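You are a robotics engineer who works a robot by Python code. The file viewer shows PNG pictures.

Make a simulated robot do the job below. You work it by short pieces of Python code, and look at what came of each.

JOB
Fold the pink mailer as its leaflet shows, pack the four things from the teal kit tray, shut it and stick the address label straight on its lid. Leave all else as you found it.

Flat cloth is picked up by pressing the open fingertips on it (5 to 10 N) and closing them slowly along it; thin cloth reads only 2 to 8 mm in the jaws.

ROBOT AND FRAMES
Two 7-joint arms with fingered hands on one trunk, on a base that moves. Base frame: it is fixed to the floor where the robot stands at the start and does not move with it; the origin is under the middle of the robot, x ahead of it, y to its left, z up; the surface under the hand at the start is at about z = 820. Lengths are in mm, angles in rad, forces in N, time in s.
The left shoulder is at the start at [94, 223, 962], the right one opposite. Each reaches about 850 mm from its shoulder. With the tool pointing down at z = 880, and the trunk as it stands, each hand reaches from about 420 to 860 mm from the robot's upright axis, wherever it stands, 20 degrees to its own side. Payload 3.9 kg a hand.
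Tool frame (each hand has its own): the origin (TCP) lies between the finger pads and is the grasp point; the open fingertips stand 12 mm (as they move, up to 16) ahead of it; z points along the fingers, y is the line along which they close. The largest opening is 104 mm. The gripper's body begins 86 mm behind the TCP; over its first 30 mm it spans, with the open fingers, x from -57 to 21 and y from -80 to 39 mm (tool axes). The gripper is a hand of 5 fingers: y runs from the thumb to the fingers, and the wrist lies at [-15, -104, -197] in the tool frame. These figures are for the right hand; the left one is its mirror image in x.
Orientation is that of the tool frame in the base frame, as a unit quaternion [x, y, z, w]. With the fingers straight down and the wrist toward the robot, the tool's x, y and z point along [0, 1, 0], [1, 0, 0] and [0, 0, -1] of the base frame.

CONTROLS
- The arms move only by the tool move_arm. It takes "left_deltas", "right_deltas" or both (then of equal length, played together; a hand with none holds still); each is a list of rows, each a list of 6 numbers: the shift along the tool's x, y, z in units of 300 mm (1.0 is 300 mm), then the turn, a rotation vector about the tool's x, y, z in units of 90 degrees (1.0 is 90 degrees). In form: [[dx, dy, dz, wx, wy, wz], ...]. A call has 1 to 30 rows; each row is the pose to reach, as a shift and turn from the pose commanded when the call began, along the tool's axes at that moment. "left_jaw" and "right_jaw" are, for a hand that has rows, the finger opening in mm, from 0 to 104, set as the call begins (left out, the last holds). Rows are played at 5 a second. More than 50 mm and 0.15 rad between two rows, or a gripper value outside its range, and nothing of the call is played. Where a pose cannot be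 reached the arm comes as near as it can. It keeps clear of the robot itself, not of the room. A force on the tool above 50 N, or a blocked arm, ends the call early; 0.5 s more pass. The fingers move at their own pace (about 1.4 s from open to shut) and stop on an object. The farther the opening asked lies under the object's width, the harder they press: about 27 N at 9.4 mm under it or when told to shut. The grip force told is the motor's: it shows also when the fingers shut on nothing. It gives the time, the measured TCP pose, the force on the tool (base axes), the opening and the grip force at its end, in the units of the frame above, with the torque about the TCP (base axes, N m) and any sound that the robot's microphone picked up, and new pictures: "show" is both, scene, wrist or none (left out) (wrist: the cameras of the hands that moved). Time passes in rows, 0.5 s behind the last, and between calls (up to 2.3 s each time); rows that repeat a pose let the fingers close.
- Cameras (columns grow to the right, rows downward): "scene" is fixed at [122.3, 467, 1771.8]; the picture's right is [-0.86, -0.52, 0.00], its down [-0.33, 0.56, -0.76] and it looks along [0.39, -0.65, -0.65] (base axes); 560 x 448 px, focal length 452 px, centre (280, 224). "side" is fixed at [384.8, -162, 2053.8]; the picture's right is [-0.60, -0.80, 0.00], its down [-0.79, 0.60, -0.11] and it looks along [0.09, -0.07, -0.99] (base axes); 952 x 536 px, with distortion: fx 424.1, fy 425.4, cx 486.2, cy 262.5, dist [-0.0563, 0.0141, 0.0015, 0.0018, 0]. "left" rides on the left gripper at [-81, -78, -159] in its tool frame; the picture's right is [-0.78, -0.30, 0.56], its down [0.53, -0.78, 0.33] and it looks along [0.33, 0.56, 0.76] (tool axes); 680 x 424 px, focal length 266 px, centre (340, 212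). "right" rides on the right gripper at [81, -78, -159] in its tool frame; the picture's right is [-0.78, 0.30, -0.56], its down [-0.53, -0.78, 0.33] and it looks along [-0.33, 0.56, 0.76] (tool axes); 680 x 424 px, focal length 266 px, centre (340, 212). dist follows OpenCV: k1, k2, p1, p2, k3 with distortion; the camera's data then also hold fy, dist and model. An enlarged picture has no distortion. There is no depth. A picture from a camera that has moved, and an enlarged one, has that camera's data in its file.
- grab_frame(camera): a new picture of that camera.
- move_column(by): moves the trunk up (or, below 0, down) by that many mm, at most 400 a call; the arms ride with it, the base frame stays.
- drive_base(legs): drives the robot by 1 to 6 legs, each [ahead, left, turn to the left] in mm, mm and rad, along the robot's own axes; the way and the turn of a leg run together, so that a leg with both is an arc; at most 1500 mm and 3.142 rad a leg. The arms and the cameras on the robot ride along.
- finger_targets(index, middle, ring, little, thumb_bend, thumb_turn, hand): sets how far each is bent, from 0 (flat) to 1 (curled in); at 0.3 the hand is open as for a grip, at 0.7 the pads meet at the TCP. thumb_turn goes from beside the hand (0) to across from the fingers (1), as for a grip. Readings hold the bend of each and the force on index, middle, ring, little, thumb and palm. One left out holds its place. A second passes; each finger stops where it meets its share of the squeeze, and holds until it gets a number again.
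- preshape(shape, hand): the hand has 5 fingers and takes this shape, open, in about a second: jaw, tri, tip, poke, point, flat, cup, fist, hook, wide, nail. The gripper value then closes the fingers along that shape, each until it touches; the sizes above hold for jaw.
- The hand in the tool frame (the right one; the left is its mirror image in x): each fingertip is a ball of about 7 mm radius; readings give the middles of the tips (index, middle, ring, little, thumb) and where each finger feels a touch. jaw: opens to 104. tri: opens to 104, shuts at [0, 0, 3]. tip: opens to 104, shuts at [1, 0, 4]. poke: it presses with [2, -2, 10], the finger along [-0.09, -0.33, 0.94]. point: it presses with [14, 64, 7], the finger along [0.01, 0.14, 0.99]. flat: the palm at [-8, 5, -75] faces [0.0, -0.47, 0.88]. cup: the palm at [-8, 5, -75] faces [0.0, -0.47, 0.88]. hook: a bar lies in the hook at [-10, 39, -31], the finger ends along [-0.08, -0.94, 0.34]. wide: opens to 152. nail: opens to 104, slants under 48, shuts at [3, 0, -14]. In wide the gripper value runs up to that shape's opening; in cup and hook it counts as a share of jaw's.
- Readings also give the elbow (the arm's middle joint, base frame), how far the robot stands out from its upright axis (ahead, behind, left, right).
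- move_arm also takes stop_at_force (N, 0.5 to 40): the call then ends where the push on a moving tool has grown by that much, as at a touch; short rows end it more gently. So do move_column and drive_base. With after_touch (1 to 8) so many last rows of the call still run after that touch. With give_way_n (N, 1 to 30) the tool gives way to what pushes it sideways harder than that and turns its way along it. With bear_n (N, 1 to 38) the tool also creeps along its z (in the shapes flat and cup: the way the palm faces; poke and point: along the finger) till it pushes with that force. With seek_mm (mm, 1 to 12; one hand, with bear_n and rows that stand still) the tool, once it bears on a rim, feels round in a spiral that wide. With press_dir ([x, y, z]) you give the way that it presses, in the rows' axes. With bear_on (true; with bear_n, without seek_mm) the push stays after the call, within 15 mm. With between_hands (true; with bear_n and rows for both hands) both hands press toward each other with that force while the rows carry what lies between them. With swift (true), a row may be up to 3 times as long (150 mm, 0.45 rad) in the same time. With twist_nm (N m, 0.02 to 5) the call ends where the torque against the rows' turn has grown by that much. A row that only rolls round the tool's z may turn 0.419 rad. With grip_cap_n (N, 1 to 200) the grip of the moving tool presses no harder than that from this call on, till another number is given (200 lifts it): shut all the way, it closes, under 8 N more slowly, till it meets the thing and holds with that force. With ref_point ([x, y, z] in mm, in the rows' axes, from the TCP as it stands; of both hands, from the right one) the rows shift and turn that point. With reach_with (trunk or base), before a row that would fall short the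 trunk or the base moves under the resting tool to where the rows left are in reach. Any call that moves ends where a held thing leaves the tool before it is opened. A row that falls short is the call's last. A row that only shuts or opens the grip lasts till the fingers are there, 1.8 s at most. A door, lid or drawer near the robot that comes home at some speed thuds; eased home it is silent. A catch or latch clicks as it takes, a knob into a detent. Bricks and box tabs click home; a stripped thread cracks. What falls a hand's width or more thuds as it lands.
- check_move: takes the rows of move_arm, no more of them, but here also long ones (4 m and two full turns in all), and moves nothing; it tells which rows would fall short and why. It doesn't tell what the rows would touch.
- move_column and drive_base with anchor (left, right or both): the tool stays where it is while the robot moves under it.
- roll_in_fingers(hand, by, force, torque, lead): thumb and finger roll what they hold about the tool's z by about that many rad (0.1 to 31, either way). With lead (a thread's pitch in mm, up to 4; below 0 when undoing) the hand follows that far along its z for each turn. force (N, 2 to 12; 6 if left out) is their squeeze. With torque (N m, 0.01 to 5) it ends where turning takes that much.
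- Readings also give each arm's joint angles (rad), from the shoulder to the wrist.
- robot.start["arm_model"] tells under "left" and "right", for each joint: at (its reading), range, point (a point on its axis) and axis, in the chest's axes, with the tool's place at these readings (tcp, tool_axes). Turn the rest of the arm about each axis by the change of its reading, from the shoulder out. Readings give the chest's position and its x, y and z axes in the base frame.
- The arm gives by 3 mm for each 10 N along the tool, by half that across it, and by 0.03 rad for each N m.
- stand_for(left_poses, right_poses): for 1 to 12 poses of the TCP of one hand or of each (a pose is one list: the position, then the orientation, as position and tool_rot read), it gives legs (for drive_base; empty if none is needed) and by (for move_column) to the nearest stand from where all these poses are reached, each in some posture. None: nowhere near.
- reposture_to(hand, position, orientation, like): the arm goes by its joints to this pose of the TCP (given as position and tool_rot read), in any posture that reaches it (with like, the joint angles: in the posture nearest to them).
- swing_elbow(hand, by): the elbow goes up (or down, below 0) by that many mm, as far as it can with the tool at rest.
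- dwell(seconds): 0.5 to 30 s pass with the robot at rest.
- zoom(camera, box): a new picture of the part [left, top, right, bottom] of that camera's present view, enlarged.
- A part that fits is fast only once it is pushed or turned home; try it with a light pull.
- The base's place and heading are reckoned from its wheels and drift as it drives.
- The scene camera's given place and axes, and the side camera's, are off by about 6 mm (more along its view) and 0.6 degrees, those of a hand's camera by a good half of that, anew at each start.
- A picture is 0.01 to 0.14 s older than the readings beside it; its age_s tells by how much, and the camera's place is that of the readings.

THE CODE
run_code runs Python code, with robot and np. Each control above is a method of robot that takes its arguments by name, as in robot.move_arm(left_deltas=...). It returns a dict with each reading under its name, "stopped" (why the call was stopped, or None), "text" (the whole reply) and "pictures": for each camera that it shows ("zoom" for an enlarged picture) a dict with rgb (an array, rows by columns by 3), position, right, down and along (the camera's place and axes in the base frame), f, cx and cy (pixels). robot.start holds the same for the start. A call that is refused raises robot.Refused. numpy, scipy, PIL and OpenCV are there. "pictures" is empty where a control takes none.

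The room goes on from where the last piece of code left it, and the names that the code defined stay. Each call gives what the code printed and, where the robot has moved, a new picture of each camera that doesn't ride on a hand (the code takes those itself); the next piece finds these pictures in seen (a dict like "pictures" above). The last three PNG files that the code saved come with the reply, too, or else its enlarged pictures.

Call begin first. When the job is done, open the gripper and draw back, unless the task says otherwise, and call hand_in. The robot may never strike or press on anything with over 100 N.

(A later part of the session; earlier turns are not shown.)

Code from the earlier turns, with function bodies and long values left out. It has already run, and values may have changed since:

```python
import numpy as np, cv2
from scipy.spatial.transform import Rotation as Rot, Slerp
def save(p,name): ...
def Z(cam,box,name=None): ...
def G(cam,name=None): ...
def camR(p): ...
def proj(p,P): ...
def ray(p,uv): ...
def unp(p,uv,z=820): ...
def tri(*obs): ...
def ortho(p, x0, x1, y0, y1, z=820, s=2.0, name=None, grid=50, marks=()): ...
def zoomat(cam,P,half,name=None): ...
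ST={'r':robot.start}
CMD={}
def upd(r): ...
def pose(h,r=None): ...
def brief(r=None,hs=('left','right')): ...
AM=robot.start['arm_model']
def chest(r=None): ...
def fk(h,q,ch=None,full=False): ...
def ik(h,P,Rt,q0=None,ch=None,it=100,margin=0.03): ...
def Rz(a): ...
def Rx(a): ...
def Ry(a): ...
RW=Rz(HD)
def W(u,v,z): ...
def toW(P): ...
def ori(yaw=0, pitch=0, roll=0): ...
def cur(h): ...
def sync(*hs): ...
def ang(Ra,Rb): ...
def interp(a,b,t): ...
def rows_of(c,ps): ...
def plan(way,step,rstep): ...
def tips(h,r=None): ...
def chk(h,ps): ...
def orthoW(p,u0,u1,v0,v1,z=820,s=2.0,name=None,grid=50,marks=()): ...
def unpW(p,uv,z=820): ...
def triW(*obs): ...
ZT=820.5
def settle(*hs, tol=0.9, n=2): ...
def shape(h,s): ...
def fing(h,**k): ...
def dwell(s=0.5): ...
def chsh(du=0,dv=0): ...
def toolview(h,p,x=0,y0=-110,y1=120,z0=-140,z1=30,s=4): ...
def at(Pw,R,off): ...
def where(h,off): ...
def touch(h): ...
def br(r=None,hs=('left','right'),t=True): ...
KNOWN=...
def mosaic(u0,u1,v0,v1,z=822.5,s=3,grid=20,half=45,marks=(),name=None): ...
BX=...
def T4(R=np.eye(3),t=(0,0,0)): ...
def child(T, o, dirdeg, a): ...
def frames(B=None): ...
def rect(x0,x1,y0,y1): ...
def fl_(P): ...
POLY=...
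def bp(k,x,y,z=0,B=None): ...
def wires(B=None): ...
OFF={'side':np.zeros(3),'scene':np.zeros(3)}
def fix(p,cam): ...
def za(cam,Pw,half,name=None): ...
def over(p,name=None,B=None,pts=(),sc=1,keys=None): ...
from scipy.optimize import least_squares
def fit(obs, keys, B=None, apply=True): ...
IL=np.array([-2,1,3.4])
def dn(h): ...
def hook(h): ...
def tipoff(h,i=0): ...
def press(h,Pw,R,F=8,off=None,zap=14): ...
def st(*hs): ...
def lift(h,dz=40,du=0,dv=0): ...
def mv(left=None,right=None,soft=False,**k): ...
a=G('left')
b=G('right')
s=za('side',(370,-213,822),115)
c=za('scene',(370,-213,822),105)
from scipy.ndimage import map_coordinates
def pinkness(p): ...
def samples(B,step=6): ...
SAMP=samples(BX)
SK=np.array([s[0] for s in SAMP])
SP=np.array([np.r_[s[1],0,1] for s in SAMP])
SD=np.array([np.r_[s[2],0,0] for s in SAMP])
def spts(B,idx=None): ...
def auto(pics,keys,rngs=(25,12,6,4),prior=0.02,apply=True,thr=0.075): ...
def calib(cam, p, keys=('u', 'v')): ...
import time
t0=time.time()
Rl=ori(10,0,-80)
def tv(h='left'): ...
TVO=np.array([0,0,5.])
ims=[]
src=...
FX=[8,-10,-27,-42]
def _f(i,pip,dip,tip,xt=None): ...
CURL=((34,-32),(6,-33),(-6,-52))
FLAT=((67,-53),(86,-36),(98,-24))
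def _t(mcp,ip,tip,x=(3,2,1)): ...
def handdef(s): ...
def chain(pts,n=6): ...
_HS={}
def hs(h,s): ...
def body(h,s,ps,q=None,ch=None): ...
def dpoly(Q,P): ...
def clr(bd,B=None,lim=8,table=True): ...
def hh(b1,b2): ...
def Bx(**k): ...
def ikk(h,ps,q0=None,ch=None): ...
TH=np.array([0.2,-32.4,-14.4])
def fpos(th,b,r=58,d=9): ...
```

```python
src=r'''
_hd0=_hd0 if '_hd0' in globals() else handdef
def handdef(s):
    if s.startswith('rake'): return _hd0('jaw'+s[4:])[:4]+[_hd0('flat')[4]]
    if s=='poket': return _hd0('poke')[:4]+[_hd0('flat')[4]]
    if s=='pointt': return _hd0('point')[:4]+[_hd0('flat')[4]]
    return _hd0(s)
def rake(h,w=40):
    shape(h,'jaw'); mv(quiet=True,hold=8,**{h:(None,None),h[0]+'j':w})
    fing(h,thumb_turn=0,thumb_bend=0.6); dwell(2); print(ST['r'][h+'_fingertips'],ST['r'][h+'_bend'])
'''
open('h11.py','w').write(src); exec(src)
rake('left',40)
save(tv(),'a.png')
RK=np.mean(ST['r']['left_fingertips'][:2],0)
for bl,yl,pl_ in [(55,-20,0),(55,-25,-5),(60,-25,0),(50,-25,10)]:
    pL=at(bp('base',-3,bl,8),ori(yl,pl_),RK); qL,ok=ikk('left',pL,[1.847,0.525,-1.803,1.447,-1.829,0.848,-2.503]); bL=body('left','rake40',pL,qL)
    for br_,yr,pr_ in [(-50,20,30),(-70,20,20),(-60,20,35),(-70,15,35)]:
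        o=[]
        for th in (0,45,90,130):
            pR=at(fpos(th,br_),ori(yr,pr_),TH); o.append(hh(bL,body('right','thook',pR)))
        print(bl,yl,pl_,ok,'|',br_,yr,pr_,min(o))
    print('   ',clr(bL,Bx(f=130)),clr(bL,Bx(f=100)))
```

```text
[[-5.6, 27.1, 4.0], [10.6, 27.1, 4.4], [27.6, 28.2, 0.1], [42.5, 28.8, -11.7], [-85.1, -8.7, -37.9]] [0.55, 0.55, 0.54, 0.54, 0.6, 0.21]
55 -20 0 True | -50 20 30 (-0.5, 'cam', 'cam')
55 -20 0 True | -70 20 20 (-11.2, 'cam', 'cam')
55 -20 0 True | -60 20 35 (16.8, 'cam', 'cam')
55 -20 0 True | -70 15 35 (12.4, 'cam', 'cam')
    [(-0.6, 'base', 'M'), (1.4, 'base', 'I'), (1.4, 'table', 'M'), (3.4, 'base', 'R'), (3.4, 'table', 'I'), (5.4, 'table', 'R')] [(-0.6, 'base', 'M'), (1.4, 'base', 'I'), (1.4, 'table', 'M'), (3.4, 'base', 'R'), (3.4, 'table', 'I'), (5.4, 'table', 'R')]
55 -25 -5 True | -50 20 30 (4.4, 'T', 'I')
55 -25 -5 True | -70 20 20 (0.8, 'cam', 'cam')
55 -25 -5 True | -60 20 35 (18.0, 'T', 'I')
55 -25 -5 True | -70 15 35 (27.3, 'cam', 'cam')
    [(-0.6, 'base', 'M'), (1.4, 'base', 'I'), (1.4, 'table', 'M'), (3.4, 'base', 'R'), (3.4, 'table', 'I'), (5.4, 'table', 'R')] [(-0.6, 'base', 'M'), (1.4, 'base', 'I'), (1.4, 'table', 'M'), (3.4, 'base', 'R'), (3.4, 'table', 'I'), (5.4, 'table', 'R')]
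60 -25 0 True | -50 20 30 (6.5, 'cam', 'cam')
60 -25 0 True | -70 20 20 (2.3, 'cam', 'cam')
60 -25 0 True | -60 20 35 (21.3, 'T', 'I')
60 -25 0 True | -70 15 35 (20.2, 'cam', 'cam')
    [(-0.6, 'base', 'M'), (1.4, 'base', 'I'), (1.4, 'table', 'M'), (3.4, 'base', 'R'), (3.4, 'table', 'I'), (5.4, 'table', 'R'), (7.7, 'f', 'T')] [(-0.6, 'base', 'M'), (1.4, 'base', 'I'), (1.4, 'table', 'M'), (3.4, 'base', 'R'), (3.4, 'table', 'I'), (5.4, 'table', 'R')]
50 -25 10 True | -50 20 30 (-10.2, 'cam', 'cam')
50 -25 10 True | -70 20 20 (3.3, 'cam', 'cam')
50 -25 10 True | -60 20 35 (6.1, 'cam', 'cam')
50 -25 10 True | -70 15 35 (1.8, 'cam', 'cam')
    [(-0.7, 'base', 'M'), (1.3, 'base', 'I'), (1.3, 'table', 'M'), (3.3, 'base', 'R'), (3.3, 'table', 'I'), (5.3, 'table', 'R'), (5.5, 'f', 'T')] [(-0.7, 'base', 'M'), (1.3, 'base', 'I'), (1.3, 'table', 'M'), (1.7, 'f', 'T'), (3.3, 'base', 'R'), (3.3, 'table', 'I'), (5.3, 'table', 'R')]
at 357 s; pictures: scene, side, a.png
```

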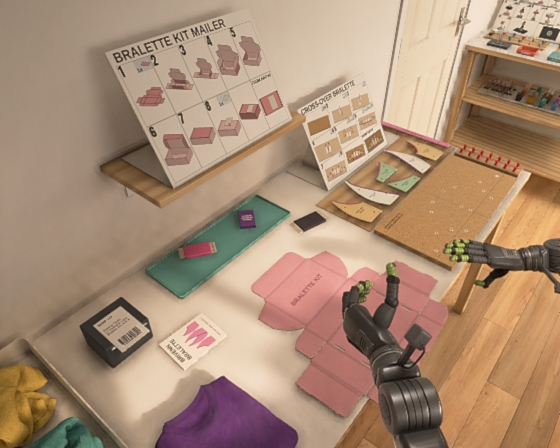

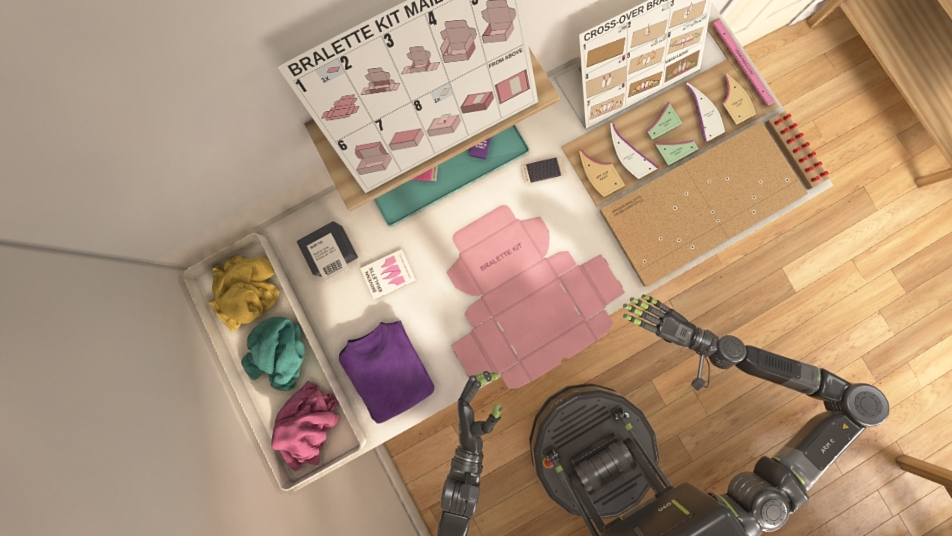

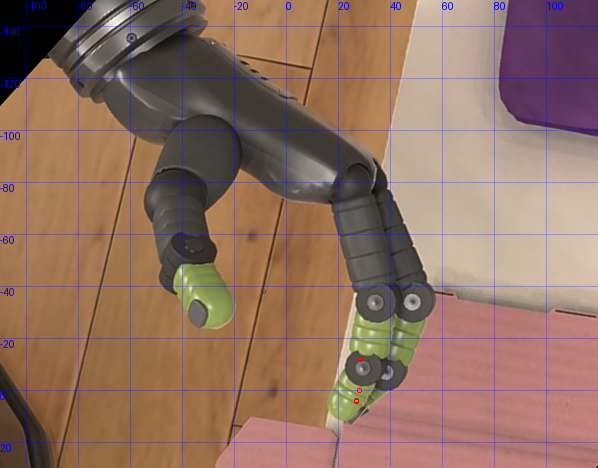

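```python
src=r'''
def waitf(h,n=5):
    for k in range(n):
        a=np.array(ST['r'][h+'_fingertips']); dwell(0.6)
        if abs(np.array(ST['r'][h+'_fingertips'])-a).max()<2: break
def rake(h,b=0.55):
    shape(h,'flat'); waitf(h); fing(h,index=b,middle=b,ring=b,little=b); waitf(h); print(ST['r'][h+'_fingertips'],ST['r'][h+'_bend'])
def hook(h,curl=0):
    shape(h,'nail'); mv(quiet=True,hold=6,**{h:(None,None),h[0]+'j':48})
    fing(h,index=curl,middle=curl,ring=curl,little=curl); waitf(h); return np.array(ST['r'][h+'_fingertips'][4])
'''
open('h11.py','a').write(src); exec(src)
rake('left')
save(tv(),'a.png'); G('left','b.png')
```

```text
[[-5.4, 25.9, 4.6], [11.1, 27.9, 3.1], [27.9, 26.8, 0.9], [47.8, 28.2, -11.7], [-40.9, 57.0, -47.4]] [0.55, 0.55, 0.55, 0.55, 0.33, 0.08]
at 363 s; pictures: scene, side, a.png, b.png
```

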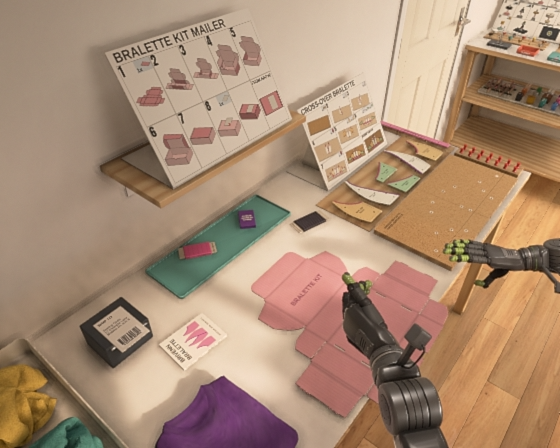

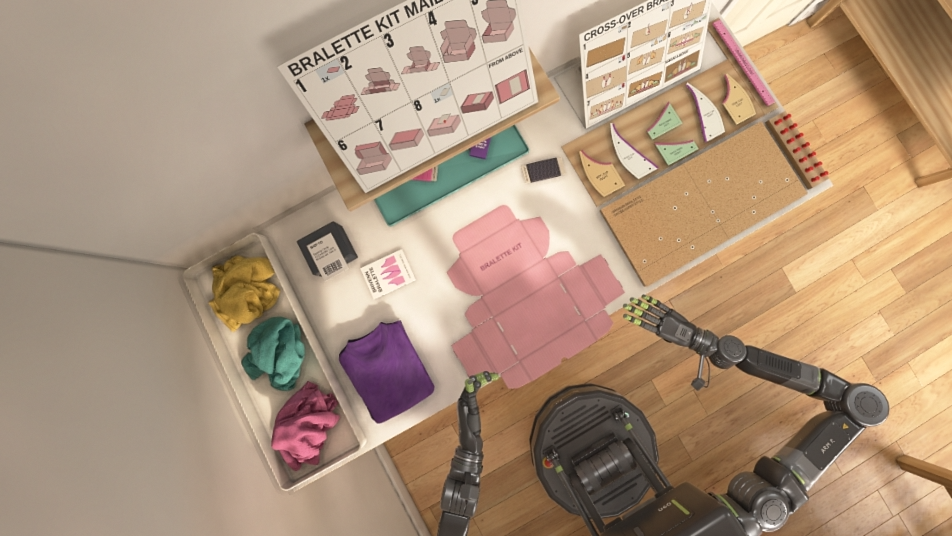

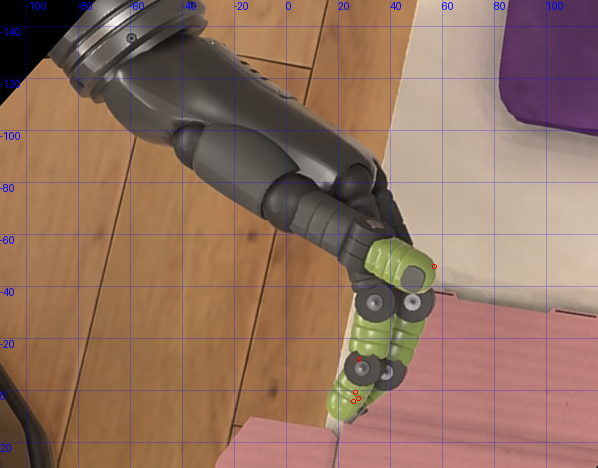

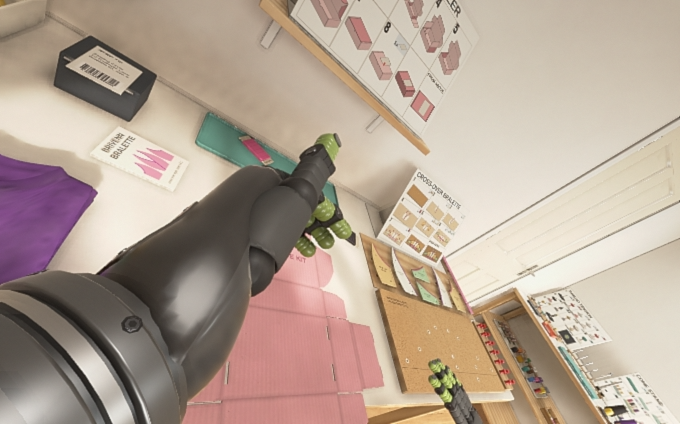

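```python
src=r'''
def press(h,Pw,R,F=8,off=None,zap=12):
    off=tipoff(h) if off is None else off
    mv(quiet=True,**{h:at((Pw[0],Pw[1],Pw[2]+7+zap),R,off)})
    st(h)
    mv(quiet=True,step=2,stop_at_force=2,**{h:at((Pw[0],Pw[1],Pw[2]-1),R,off)})
    mv(hold=8,bear_n=F,bear_on=True,press_dir=dn(h),**{h:(None,None)})
def dn(h): return [float(x) for x in cur(h)[1].T@np.array([0,0,-1.])]
def log(tag,h,i=4):
    r=ST['r']; o='left' if h=='right' else 'right'
    print(tag,tips(h)[i],'F',toW(r.get(h+'_mean force',r[h+'_force'])),r[h+'_finger forces'],'| other',toW(r.get(o+'_mean force',r[o+'_force'])),[(('IMRLTP'[k]),x) for k,x in enumerate(r.get(h+'_touch') or []) if x is not None])
    for l in r['text'].split('\n'):
        k=l.split(':')[0]
        if k not in KNOWN and l.strip() and not k.startswith('stopped in'): print('  >>',l[:300])
'''
open('h11.py','a').write(src); exec(src)
RK=np.mean(ST['r']['left_fingertips'][:2],0)
Rl=ori(-24,-5)
P=bp('base',-3,58,1)
mv(left=[(W(250,-100,1050),ori(-15,10,-20)),at(P+[0,0,70],Rl,RK)])
press('left',P,Rl,F=20,off=RK)
Rr=ori(18,35)
p0=fpos(0,-68,r=60,d=16)
mv(right=[at(p0+[-35,-60,60],Rr,TH),at(p0+[-30,0,0],Rr,TH)],step=20); st('right')
mv(right=at(p0,Rr,TH),step=8); st('right')
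b=G('right'); over(b,'a.png',sc=1.4); br()
```

```text
L [ 274.3 -163.5  898.8] F [-1.2  0.4  0.6] w 53.9 ff [0.0, 0.0, 0.0, 0.1, 0.1, 0.0] err [ 0.2 -1.2  0.1] 
L [ 274.2 -162.4  837.7] F [0.8 0.3 1.5] w 53.9 ff [1.9, 0.0, 0.0, 0.0, 0.1, 0.0]   touch I:[-8.7 28.5 12.1]@[ 295.6 -181.4  823.1]
  STOP: stopped in row 7 (left hand): the force on the tool changed by as much as was asked; the commanded pose now li
L [ 277.2 -164.8  837.6] F [-0.3  1.2 16.8] w 52.5 ff [14.6, 5.1, 0.0, 0.0, 0.0, 0.0]   touch I:[-11.7  30.3  12.3]@[ 299.5 -187.6  823.8] M:[ 8.5 25.  12.2]@[ 302.8 -167.   824. ]
!! off target right 88.8 0.012
R [ 173.2 -353.7  873.2] F [ 0.6  0.3 -0.5] w 114.2 ff [0.0, 0.0, 0.1, 0.0, 0.0, 0.0]  
  >> right hand out of reach, approached as far as the arm can: row 6 (row 6: joint 5 at its end (1 is at the shoulder); short by 4.0 mm and 0.017 rad)
Traceback (most recent call last):
  File "code55", line 25, in <module>
    mv(right=[at(p0+[-35,-60,60],Rr,TH),at(p0+[-30,0,0],Rr,TH)],step=20); st('right')
    ~~^^^^^^^^^^^^^^^^^^^^^^^^^^^^^^^^^^^^^^^^^^^^^^^^^^^^^^^^^^^^^^^^^^
RuntimeError: short of reach
at 376 s; pictures: scene, side
```

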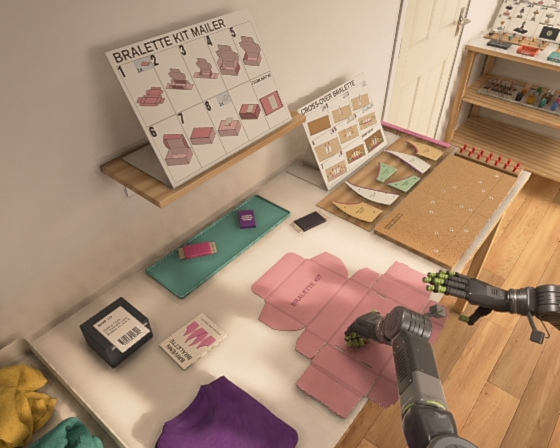

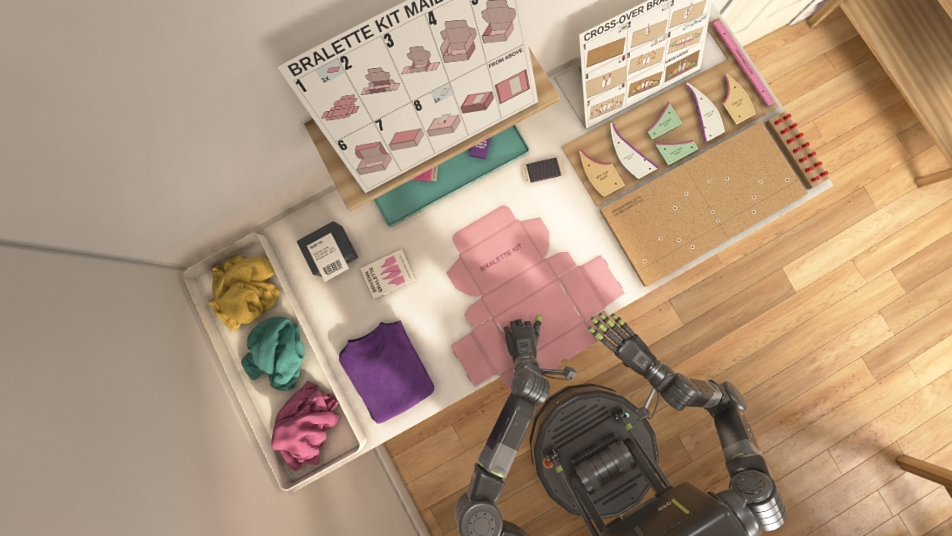

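```python
src=r'''
def margin(h,q):
    rg=np.array(AM[h]['range']); return np.minimum(q-rg[:,0],rg[:,1]-q)
def ikc(h,ps,q0,ch=None,n=25):
    # IK, then drift in the null space away from the limits
    q,e,ea=ik(h,ps[0],ps[1],q0,ch)
    if e>2 or ea>.02: return None
    rg=np.array(AM[h]['range'])
    for k in range(n):
        p,R,pts,axs=fk(h,q,ch,True); J=np.r_[np.cross(axs,p-pts).T/200,axs.T]; N=np.linalg.svd(J)[2][-1]
        g=1/(q-rg[:,0]+.05)**2-1/(rg[:,1]-q+.05)**2
        d=np.clip(0.05*(g@N),-.08,.08)
        if abs(d)<.004: break
        q2,e,ea=ik(h,ps[0],ps[1],q+N*d,ch,it=6)
        if e>2 or ea>.02: break
        q=q2
    return q
def sols(h,ps,ch=None,n=14,pr=True):
    rs=np.random.RandomState(0); out=[]
    for k in range(n):
        q0=np.array([rs.uniform(.8,2.2),rs.uniform(0,1.2),rs.uniform(-1.8,-.2),rs.uniform(1,2.2),rs.uniform(-2.7,2.7),rs.uniform(-1.5,1.5),rs.uniform(-2.8,2.8)])
        q=ikc(h,ps,q0,ch)
        if q is not None and not any(abs(q-o).max()<.6 for o in out): out.append(q)
    out.sort(key=lambda q:-margin(h,q).min())
    if pr:
        for q in out: print('  ',' '.join('%5.2f'%x for x in q),'m %.2f'%margin(h,q).min(),'elbow',toW(fk(h,q,ch,True)[2][3]))
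    return out
def track(h,pss,q0,ch=None,pr=True):
    q=np.array(q0,float); out=[]
    for ps in pss:
        q2=ikc(h,ps,q,ch,n=8)
        if q2 is None:
            if pr: print('   fail at',toW(ps[0]))
            return None
        q=q2; out.append(q)
        if pr: print('  ',' '.join('%5.2f'%x for x in q),'m %.2f'%margin(h,q).min(),'elbow',toW(fk(h,q,ch,True)[2][3]))
    return out
def Q(h): return np.array(ST['r'][h+'_joint angles'])
def repos(h,ps,q=None):
    k={} if q is None else {'like':[float(x) for x in q]}
    r=upd(robot.reposture_to(hand=h,position=[float(x) for x in ps[0]],orientation=[float(x) for x in Rot.from_matrix(ps[1]).as_quat()],**k))
    CMD[h]=ps; br(hs=[h]); print('   q',Q(h).round(2).tolist(),'elbow',toW(r[h+'_elbow'])); return r
'''
open('h12.py','w').write(src); exec(src)
print(Q('right').tolist(),toW(ST['r']['right_elbow']))
for th in (0,90,125):
    print(th); sols('right',at(fpos(th,-68,r=60,d=16 if th==0 else 9),Rr,TH))
```

```text
[0.457, 0.503, -0.323, 2.347, -2.859, 1.148, -2.749] [-180.3 -589.   779.9]
0
    0.63  0.53 -0.74  2.12 -0.01 -1.00  0.74 m 0.39 elbow [-141.4 -592.   798.3]
90
    0.95  0.55 -0.80  2.02  0.21 -1.09  0.76 m 0.50 elbow [ -70.2 -595.4  857.9]
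    1.45  0.75 -1.43  2.02  0.20 -0.99  1.30 m 0.50 elbow [ -39.2 -644.9  981.8]
125
    1.00  0.51 -0.81  1.87  0.23 -1.00  0.72 m 0.64 elbow [ -58.  -584.   862.8]
    1.45  0.70 -1.42  1.87  0.22 -0.90  1.27 m 0.64 elbow [ -29.3 -631.9  979.5]
at 376 s; pictures: none, as the robot has not moved
```

```python
sync('right')
pf=(W(170,-540,1020),ori(18,35))
mv(right=pf)
q=ikc('right',pf,[1.45,0.75,-1.43,2.02,0.2,-0.99,1.3]); print(q.round(2).tolist())
repos('right',pf,q)
br(hs=['left'])
chk('right',[at(p0+[-35,-100,80],Rr,TH),at(p0+[-30,0,60],Rr,TH),at(p0+[-30,0,0],Rr,TH),at(p0,Rr,TH)]+[at(fpos(th,-68),Rr,TH) for th in (30,60,90,125)])
```

```text
R [ 166.7 -540.4 1018.7] F [ 0.5 -0.9  0.2] w 114.2 ff [0.0, 0.0, 0.0, 0.1, 0.0, 0.1] err [-3.3 -0.4 -1.3] 
[1.32, 1.58, -0.91, 2.16, 1.22, -0.59, 0.52]
R [ 169.3 -539.1 1022. ] F [-0.3 -0.4 -0.3] w 114.2 ff [0.1, 0.0, 0.0, 0.1, 0.0, 0.0] err [-0.7  0.9  2. ] 
   q [1.03, 1.6, -0.62, 2.17, 1.22, -0.58, 0.53] elbow [-270.3 -766.5 1063.2]
L [ 278.6 -163.9  836.3] F [ 3.7  0.6 20.7] w 53.3 ff [11.5, 10.4, 0.1, 0.0, 0.1, 0.0]   touch I:[-10.6  26.2  11.2]@[ 297.8 -184.   823.8] M:[11.5 26.1 12. ]@[ 306.5 -163.7  822.9]
every row is in reach
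right fingertips at the last pose, as now bent (base frame): [[314.0, -299.0, 957.0], [330.0, -320.0, 957.0], [325.0, -343.0, 957.0], [303.0, -367.0, 955.0], [219.0, -328.0, 874.0]]
at 383 s; pictures: scene, side
```

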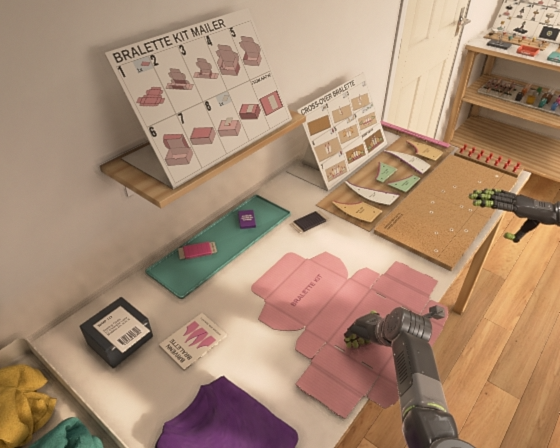

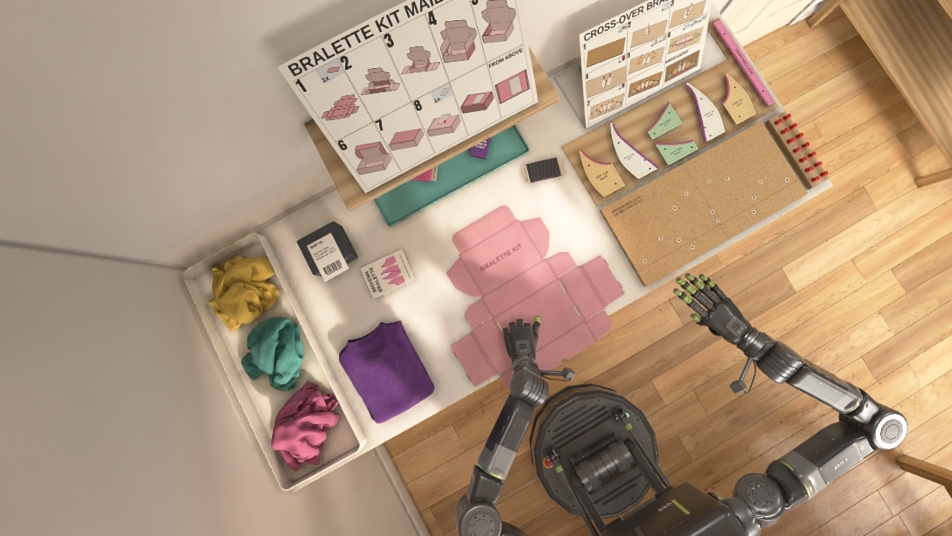

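```python
mv(right=[at(p0+[-35,-100,80],Rr,TH),at(p0+[-30,0,60],Rr,TH),at(p0+[-30,0,0],Rr,TH)],step=25); st('right')
mv(right=at(p0,Rr,TH),step=8); st('right')
for th in (0,10,20,30,45,60):
    mv(right=at(fpos(th,-68,r=60),Rr,TH),step=4,hold=3,quiet=True); log(th,'right')
b=G('right'); over(b,'a.png',sc=1.4,B=Bx(f=60));
```

```text
R [ 174.1 -288.9  813. ] F [ 0.3 -0.4 -0.9] w 114.2 ff [0.0, 0.0, 0.0, 0.1, 0.0, 0.0] err [-3.2  0.4  0.7] 
R [ 211.  -289.   810.8] F [ 0.4 -0.3 -0.5] w 114.2 ff [0.1, 0.0, 0.1, 0.0, 0.0, 0.0] err [ 3.6  0.3 -1.5] 
0 [ 177.3 -298.4  811.9] F [-0.  -0.1  0.1] [0.1, 0.0, 0.1, 0.0, 0.0, 0.0] | other [ 3.1 -0.3 20.3] []
10 [ 174.5 -296.9  821.2] F [-0.6 -0.4 -2. ] [0.1, 0.0, 0.0, 0.1, 2.3, 0.0] | other [ 2.8 -1.  20. ] [('T', [-0.3, -29.7, -18.7])]
20 [ 177.3 -298.1  829.2] F [-1.1 -0.4 -4. ] [0.1, 0.0, 0.0, 0.1, 3.7, 0.0] | other [ 3.4 -1.1 19.1] [('T', [0.5, -28.8, -17.0])]
30 [ 178.9 -295.2  839.7] F [-0.8 -0.5 -5.1] [0.0, 0.0, 0.1, 0.1, 4.5, 0.0] | other [ 2.9  0.7 21. ] [('T', [0.5, -28.6, -15.6])]
45 [ 186.8 -296.6  853.9] F [-2.1 -0.6 -4.8] [0.1, 0.0, 0.0, 0.0, 4.4, 0.1] | other [ 1.4 -0.4 19.5] [('T', [-0.1, -27.8, -15.1])]
60 [ 198.  -296.9  865.9] F [-2.6 -0.7 -3.5] [0.1, 0.0, 0.0, 0.0, 4.0, 0.1] | other [ 3.3 -1.6 20.9] [('T', [-0.8, -28.4, -14.1])]
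at 404 s; pictures: scene, side, a.png
```

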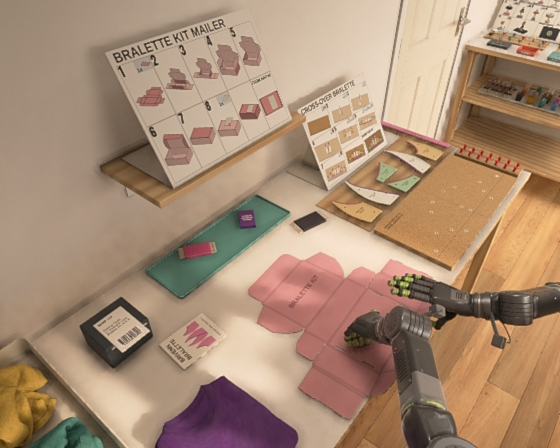

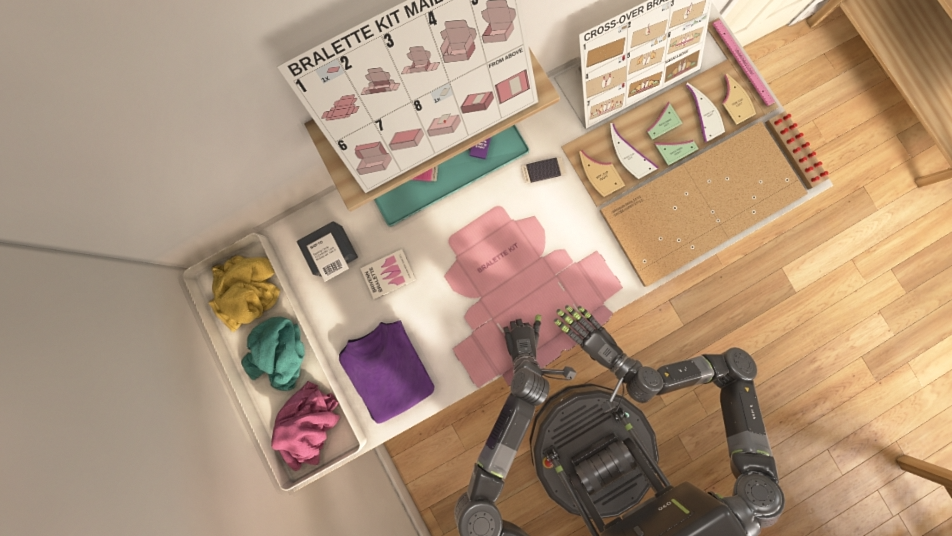

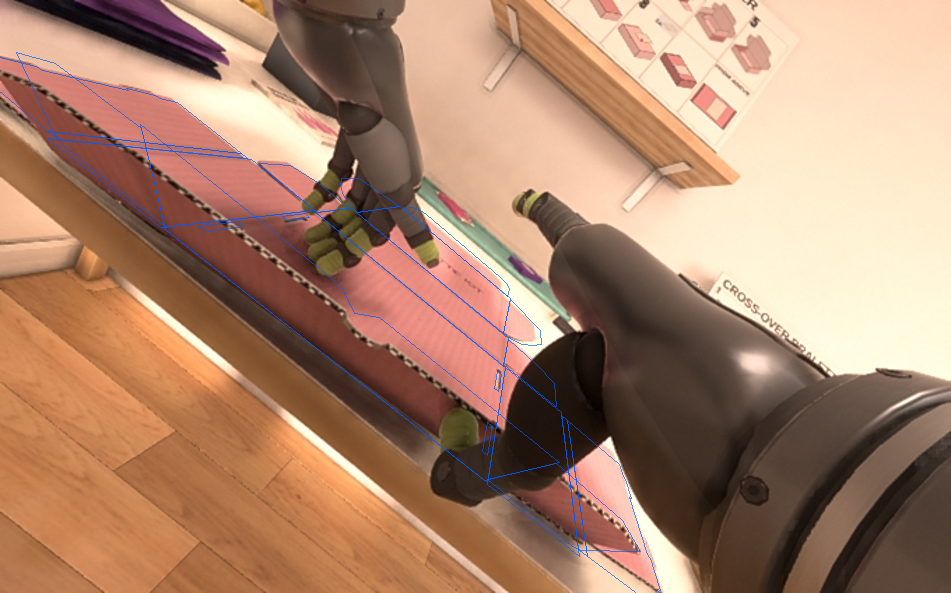

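```python
BX['f']=55
s=za('side',(370,-213,822),115); auto([s],['u','v','yaw'],rngs=(15,8,4))
for th in (70,80,90,100,110,120):
    mv(right=at(fpos(th,-62,r=58),Rr,TH),step=4,hold=3,quiet=True); log(th,'right')
    if th in (90,110):
        BX['f']=th; s=za('side',(370,-213,822),115); auto([s],['u','v','yaw'],rngs=(10,6,4))
BX['f']=120
b=G('right'); over(b,'a.png',sc=1.4); s=za('side',(370,-213,822),115); over(s,'b.png');
```

```text
fit {'u': 306.7, 'v': -228.4, 'yaw': 4.3} med res 0.54 [273]
70 [ 210.9 -295.5  872. ] F [-3.7 -2.1 -1.4] [0.1, 0.0, 0.1, 0.0, 4.1, 0.0] | other [ 1.2  1.2 19.9] [('T', [-0.5, -27.6, -9.9])]
80 [ 221.4 -294.7  876. ] F [-3.5 -0.5 -1.9] [0.0, 0.0, 0.0, 0.0, 3.9, 0.1] | other [ 2.4 -1.2 20.5] [('T', [-0.3, -28.7, -6.0])]
90 [ 231.3 -294.9  878.6] F [-3.5 -0.1 -1.4] [0.0, 0.0, 0.1, 0.0, 3.3, 0.1] | other [ 4.2 -0.4 20.1] [('T', [-2.3, -28.5, -5.1])]
fit {'u': 311.7, 'v': -228.4, 'yaw': 7.0} med res 0.44 [236]
100 [ 250.1 -295.2  879.9] F [-3.5 -0.2  0.2] [0.1, 0.0, 0.0, 0.0, 2.9, 0.0] | other [ 5.5 -1.5 20. ] [('T', [-1.5, -29.4, -4.5])]
110 [ 258.  -295.7  878.7] F [-3.2 -0.3 -0.3] [0.0, 0.0, 0.1, 0.0, 2.7, 0.0] | other [ 3.1 -0.2 20.8] [('T', [-2.3, -29.9, -5.2])]
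fit {'u': 317.1, 'v': -228.7, 'yaw': 9.4} med res 0.38 [284]
120 [ 278.3 -294.5  876.3] F [-3.6  0.   0.8] [0.0, 0.0, 0.1, 0.0, 4.4, 0.0] | other [ 6.  -0.6 21. ] [('T', [-2.1, -27.8, -5.7])]
at 416 s; pictures: scene, side, a.png, b.png
```

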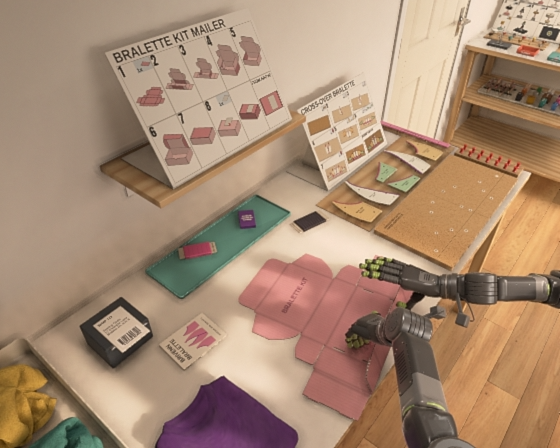

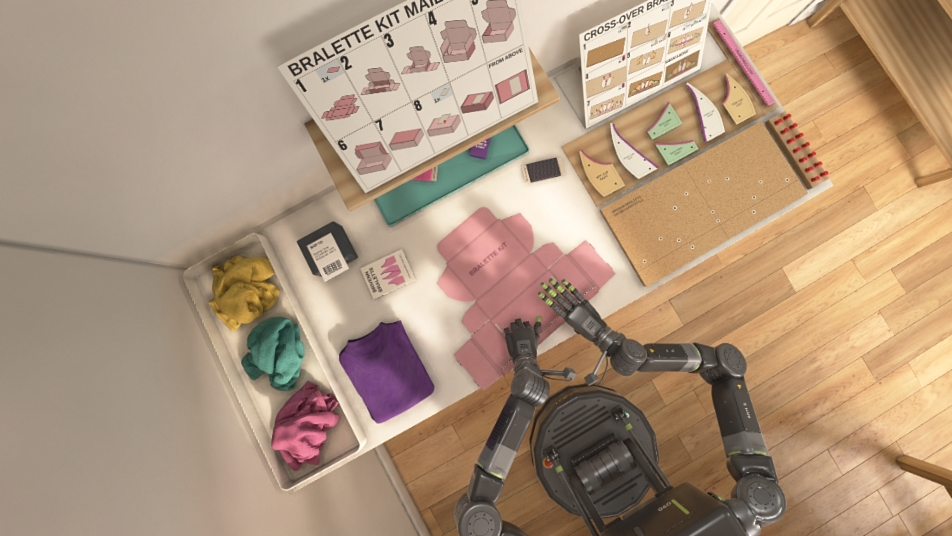

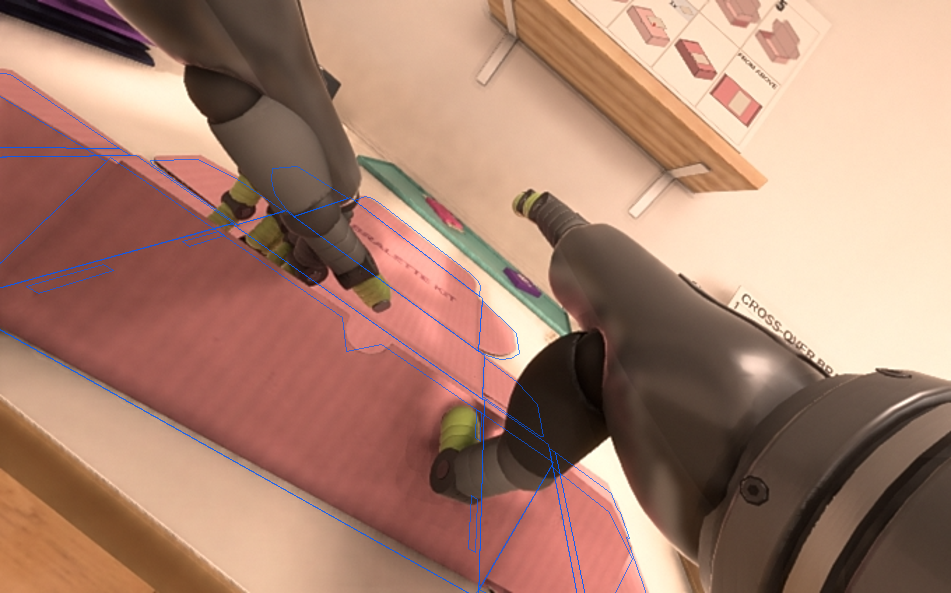

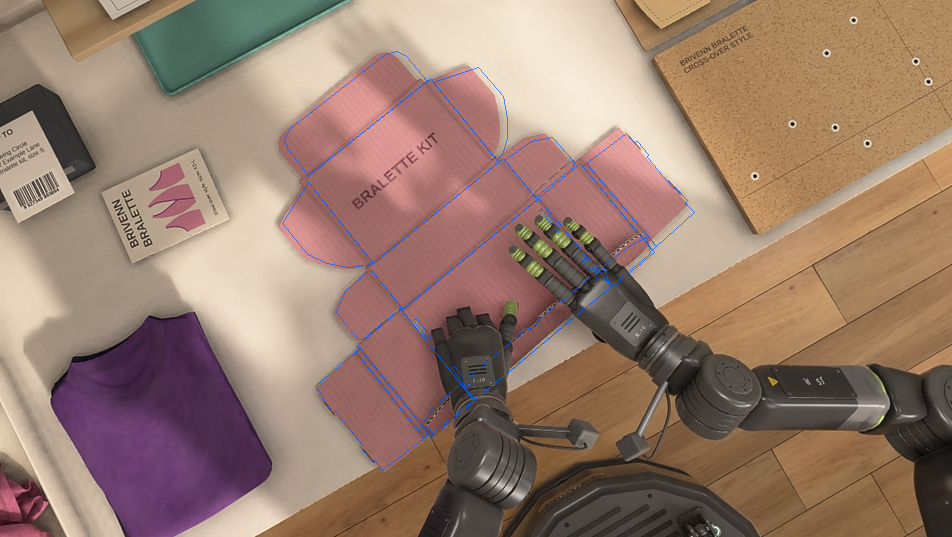

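```python
auto([s],['u','v','yaw'],rngs=(10,6,4))
for th in (110,100,90,80,65):
    mv(right=at(fpos(th,-62,r=58),Rr,TH),step=6,hold=2,quiet=True); log(th,'right')
mv(right=at(fpos(65,-62,r=58)+[-50,-30,15],Rr,TH),step=15)
BX['f']=90
b=G('right'); s=za('side',(370,-213,822),115); c=za('scene',(330,-213,850),100)
auto([s],['u','v','yaw'],rngs=(10,6,4)); auto([s,c],['f'],rngs=(15,10,6,4))
over(b,'a.png',sc=1.4);  over(s,'b.png'); over(c,'c.png',sc=1.7);
```

```text
fit {'u': 321.3, 'v': -227.1, 'yaw': 11.1} med res 0.38 [279]
110 [ 276.3 -296.8  878.8] F [-2.3  0.6  0.5] [0.0, 0.0, 0.0, 0.0, 2.6, 0.1] | other [ 4.6 -1.9 20. ] [('T', [-1.9, -28.0, -6.4])]
100 [ 265.4 -298.7  877.9] F [-1.4 -0.2  0.6] [0.0, 0.0, 0.1, 0.0, 1.7, 0.0] | other [ 1.9 -2.3 21.1] [('T', [-2.5, -28.3, -5.3])]
90 [ 256.4 -300.   878.3] F [-1.  -0.4  0.2] [0.0, 0.0, 0.1, 0.1, 1.3, 0.1] | other [ 1.4 -2.8 20.2] [('T', [-3.4, -28.2, -5.4])]
80 [ 246.5 -304.8  875.9] F [-0.1  0.1  0. ] [0.0, 0.0, 0.0, 0.0, 0.0, 0.1] | other [ 0.5 -1.1 20.9] []
65 [ 232.5 -304.7  870.8] F [0.1 0.2 0.1] [0.0, 0.0, 0.1, 0.0, 0.0, 0.0] | other [ 0.7 -1.7 19.6] []
R [ 215.4 -326.2  894.4] F [-1.   1.   0.2] w 113.9 ff [0.0, 0.0, 0.0, 0.1, 0.1, 0.0] err [1.3 1.2 2.3] 
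fit {'u': 320.9, 'v': -226.9, 'yaw': 11.1} med res 0.49 [247]
fit {'f': 84.9} med res 0.86 [273, 314]
at 426 s; pictures: scene, side, a.png, b.png, c.png
```

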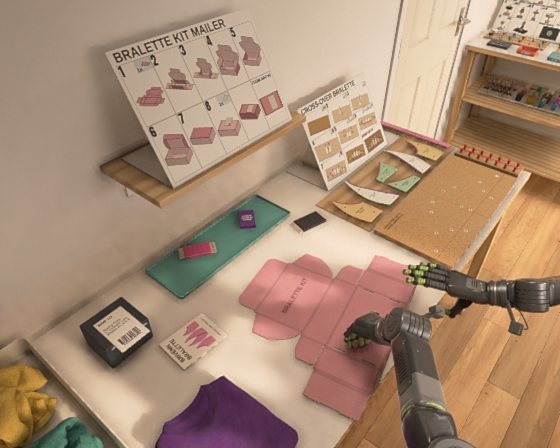

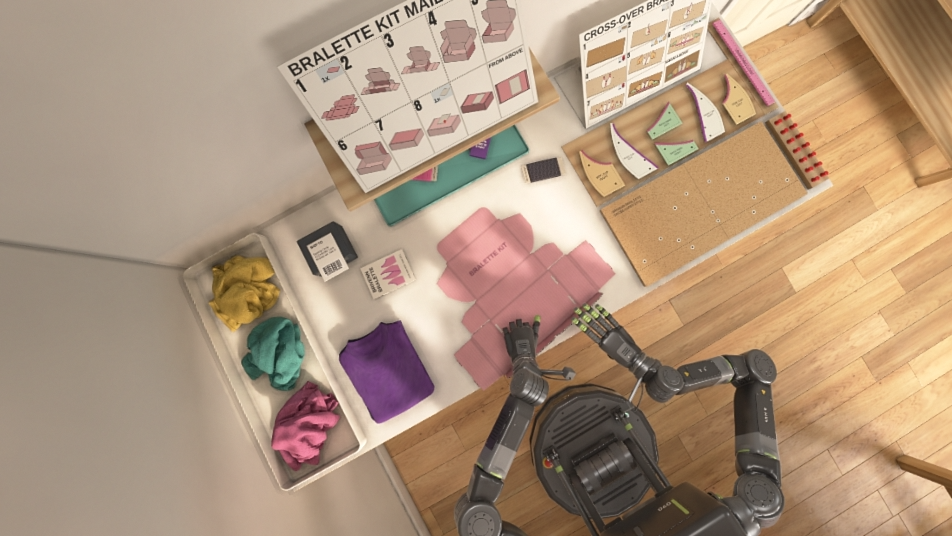

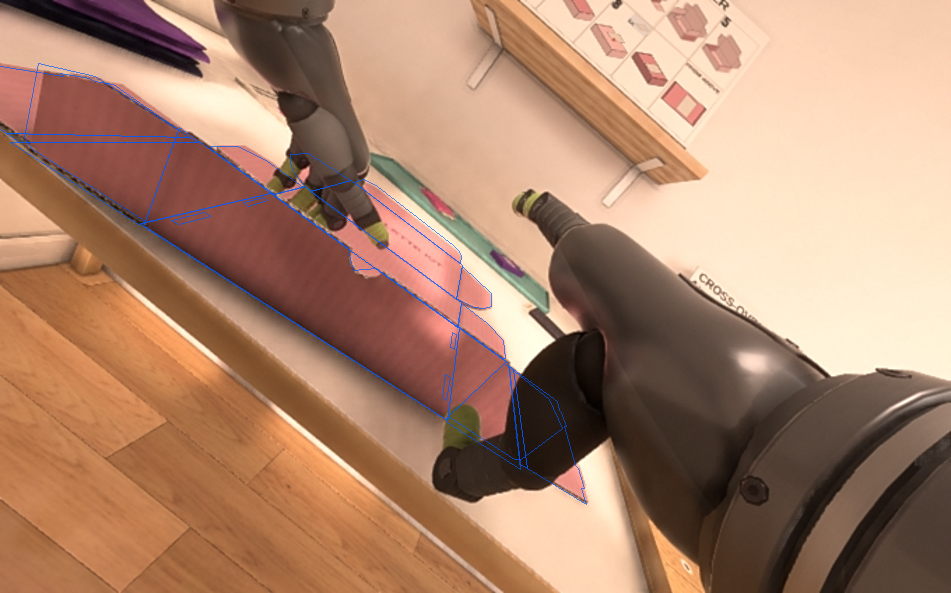

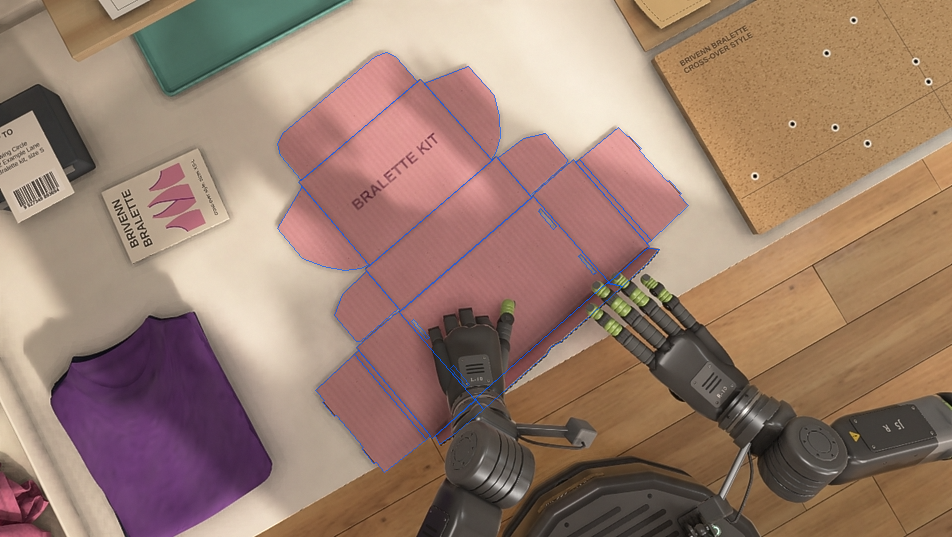

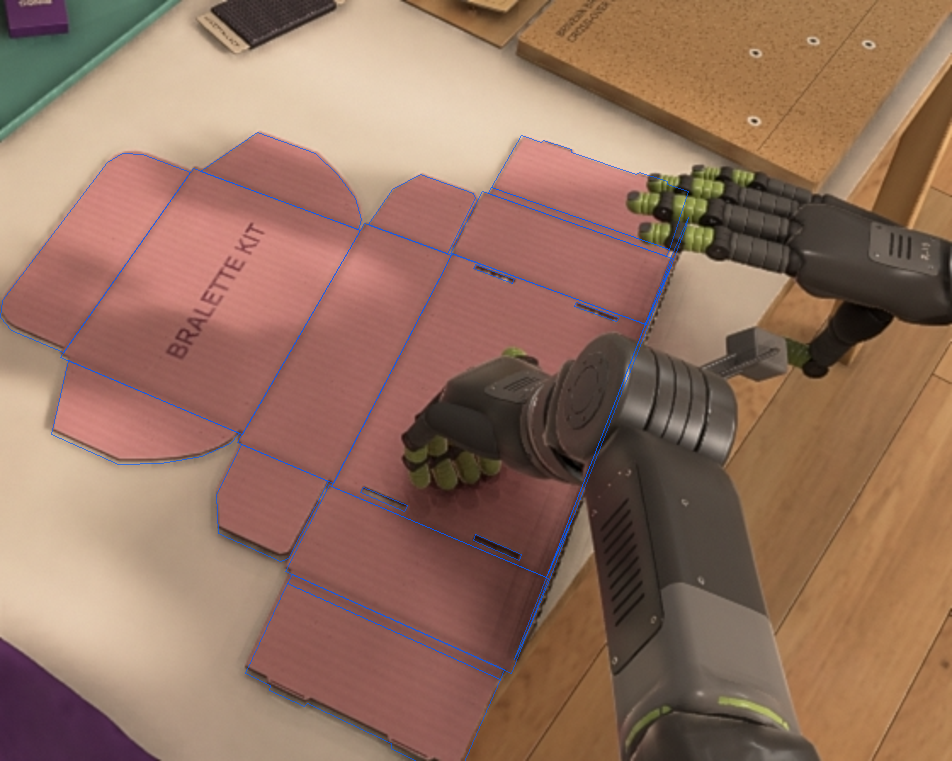

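```python
Rr=ori(24,35)
pL=pose('left'); bL=body('left','rake40',pL)
print([hh(bL,body('right','thook',at(fpos(th,-60),Rr,TH))) for th in (75,100,130)], clr(bL,Bx(f=130),table=False))
mv(right=at(fpos(72,-60),Rr,TH),step=15); st('right')
mv(right=[at(fpos(th,-60),Rr,TH) for th in (90,105,118,129)],step=8,hold=1,quiet=True); log(129,'right')
b=G('right'); s=za('side',(370,-213,822),115)
mv(right=[at(fpos(th,-60),Rr,TH) for th in (115,100,85,70)]+[at(fpos(65,-62,r=58)+[-50,-30,15],Rr,TH)],step=12,quiet=True)
BX['f']=122; auto([s],['u','v','yaw'],rngs=(10,6,4)); over(b,'a.png',sc=1.4)
BX['f']=90
b=G('right'); s=za('side',(370,-213,822),115); c=za('scene',(330,-213,850),100)
auto([s],['u','v','yaw'],rngs=(10,6,4)); auto([s,c],['f'],rngs=(15,10,6,4))
over(za('side',bp('f',30,80),40),'b.png'); Z('side',[700,330,952,536],'c.png');
```

```text
[(63.5, 'palm', 'I'), (41.5, 'cam', 'cam'), (24.4, 'cam', 'cam')] [(-1.1, 'base', 'M'), (0.9, 'base', 'I'), (2.8, 'base', 'R'), (4.6, 'f', 'T')]
R [ 270.2 -290.6  880.3] F [ 0.4 -0.3  0.6] w 113.9 ff [0.1, 0.0, 0.1, 0.0, 0.0, 0.0] err [ 2.2  0.1 -0.4] 
129 [ 293.1 -293.4  870.9] F [-4.9 -1.9  0.9] [0.0, 0.0, 0.0, 0.0, 5.2, 0.0] | other [-1.5  0.4 18.1] [('T', [-2.4, -29.2, -5.9])]
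fit {'u': 321.6, 'v': -226.5, 'yaw': 11.5} med res 0.35 [276]
fit {'u': 323.1, 'v': -226.2, 'yaw': 12.0} med res 0.64 [274]
fit {'f': 92.7} med res 0.69 [272, 274]
at 436 s; pictures: scene, side, a.png, b.png, c.png
```

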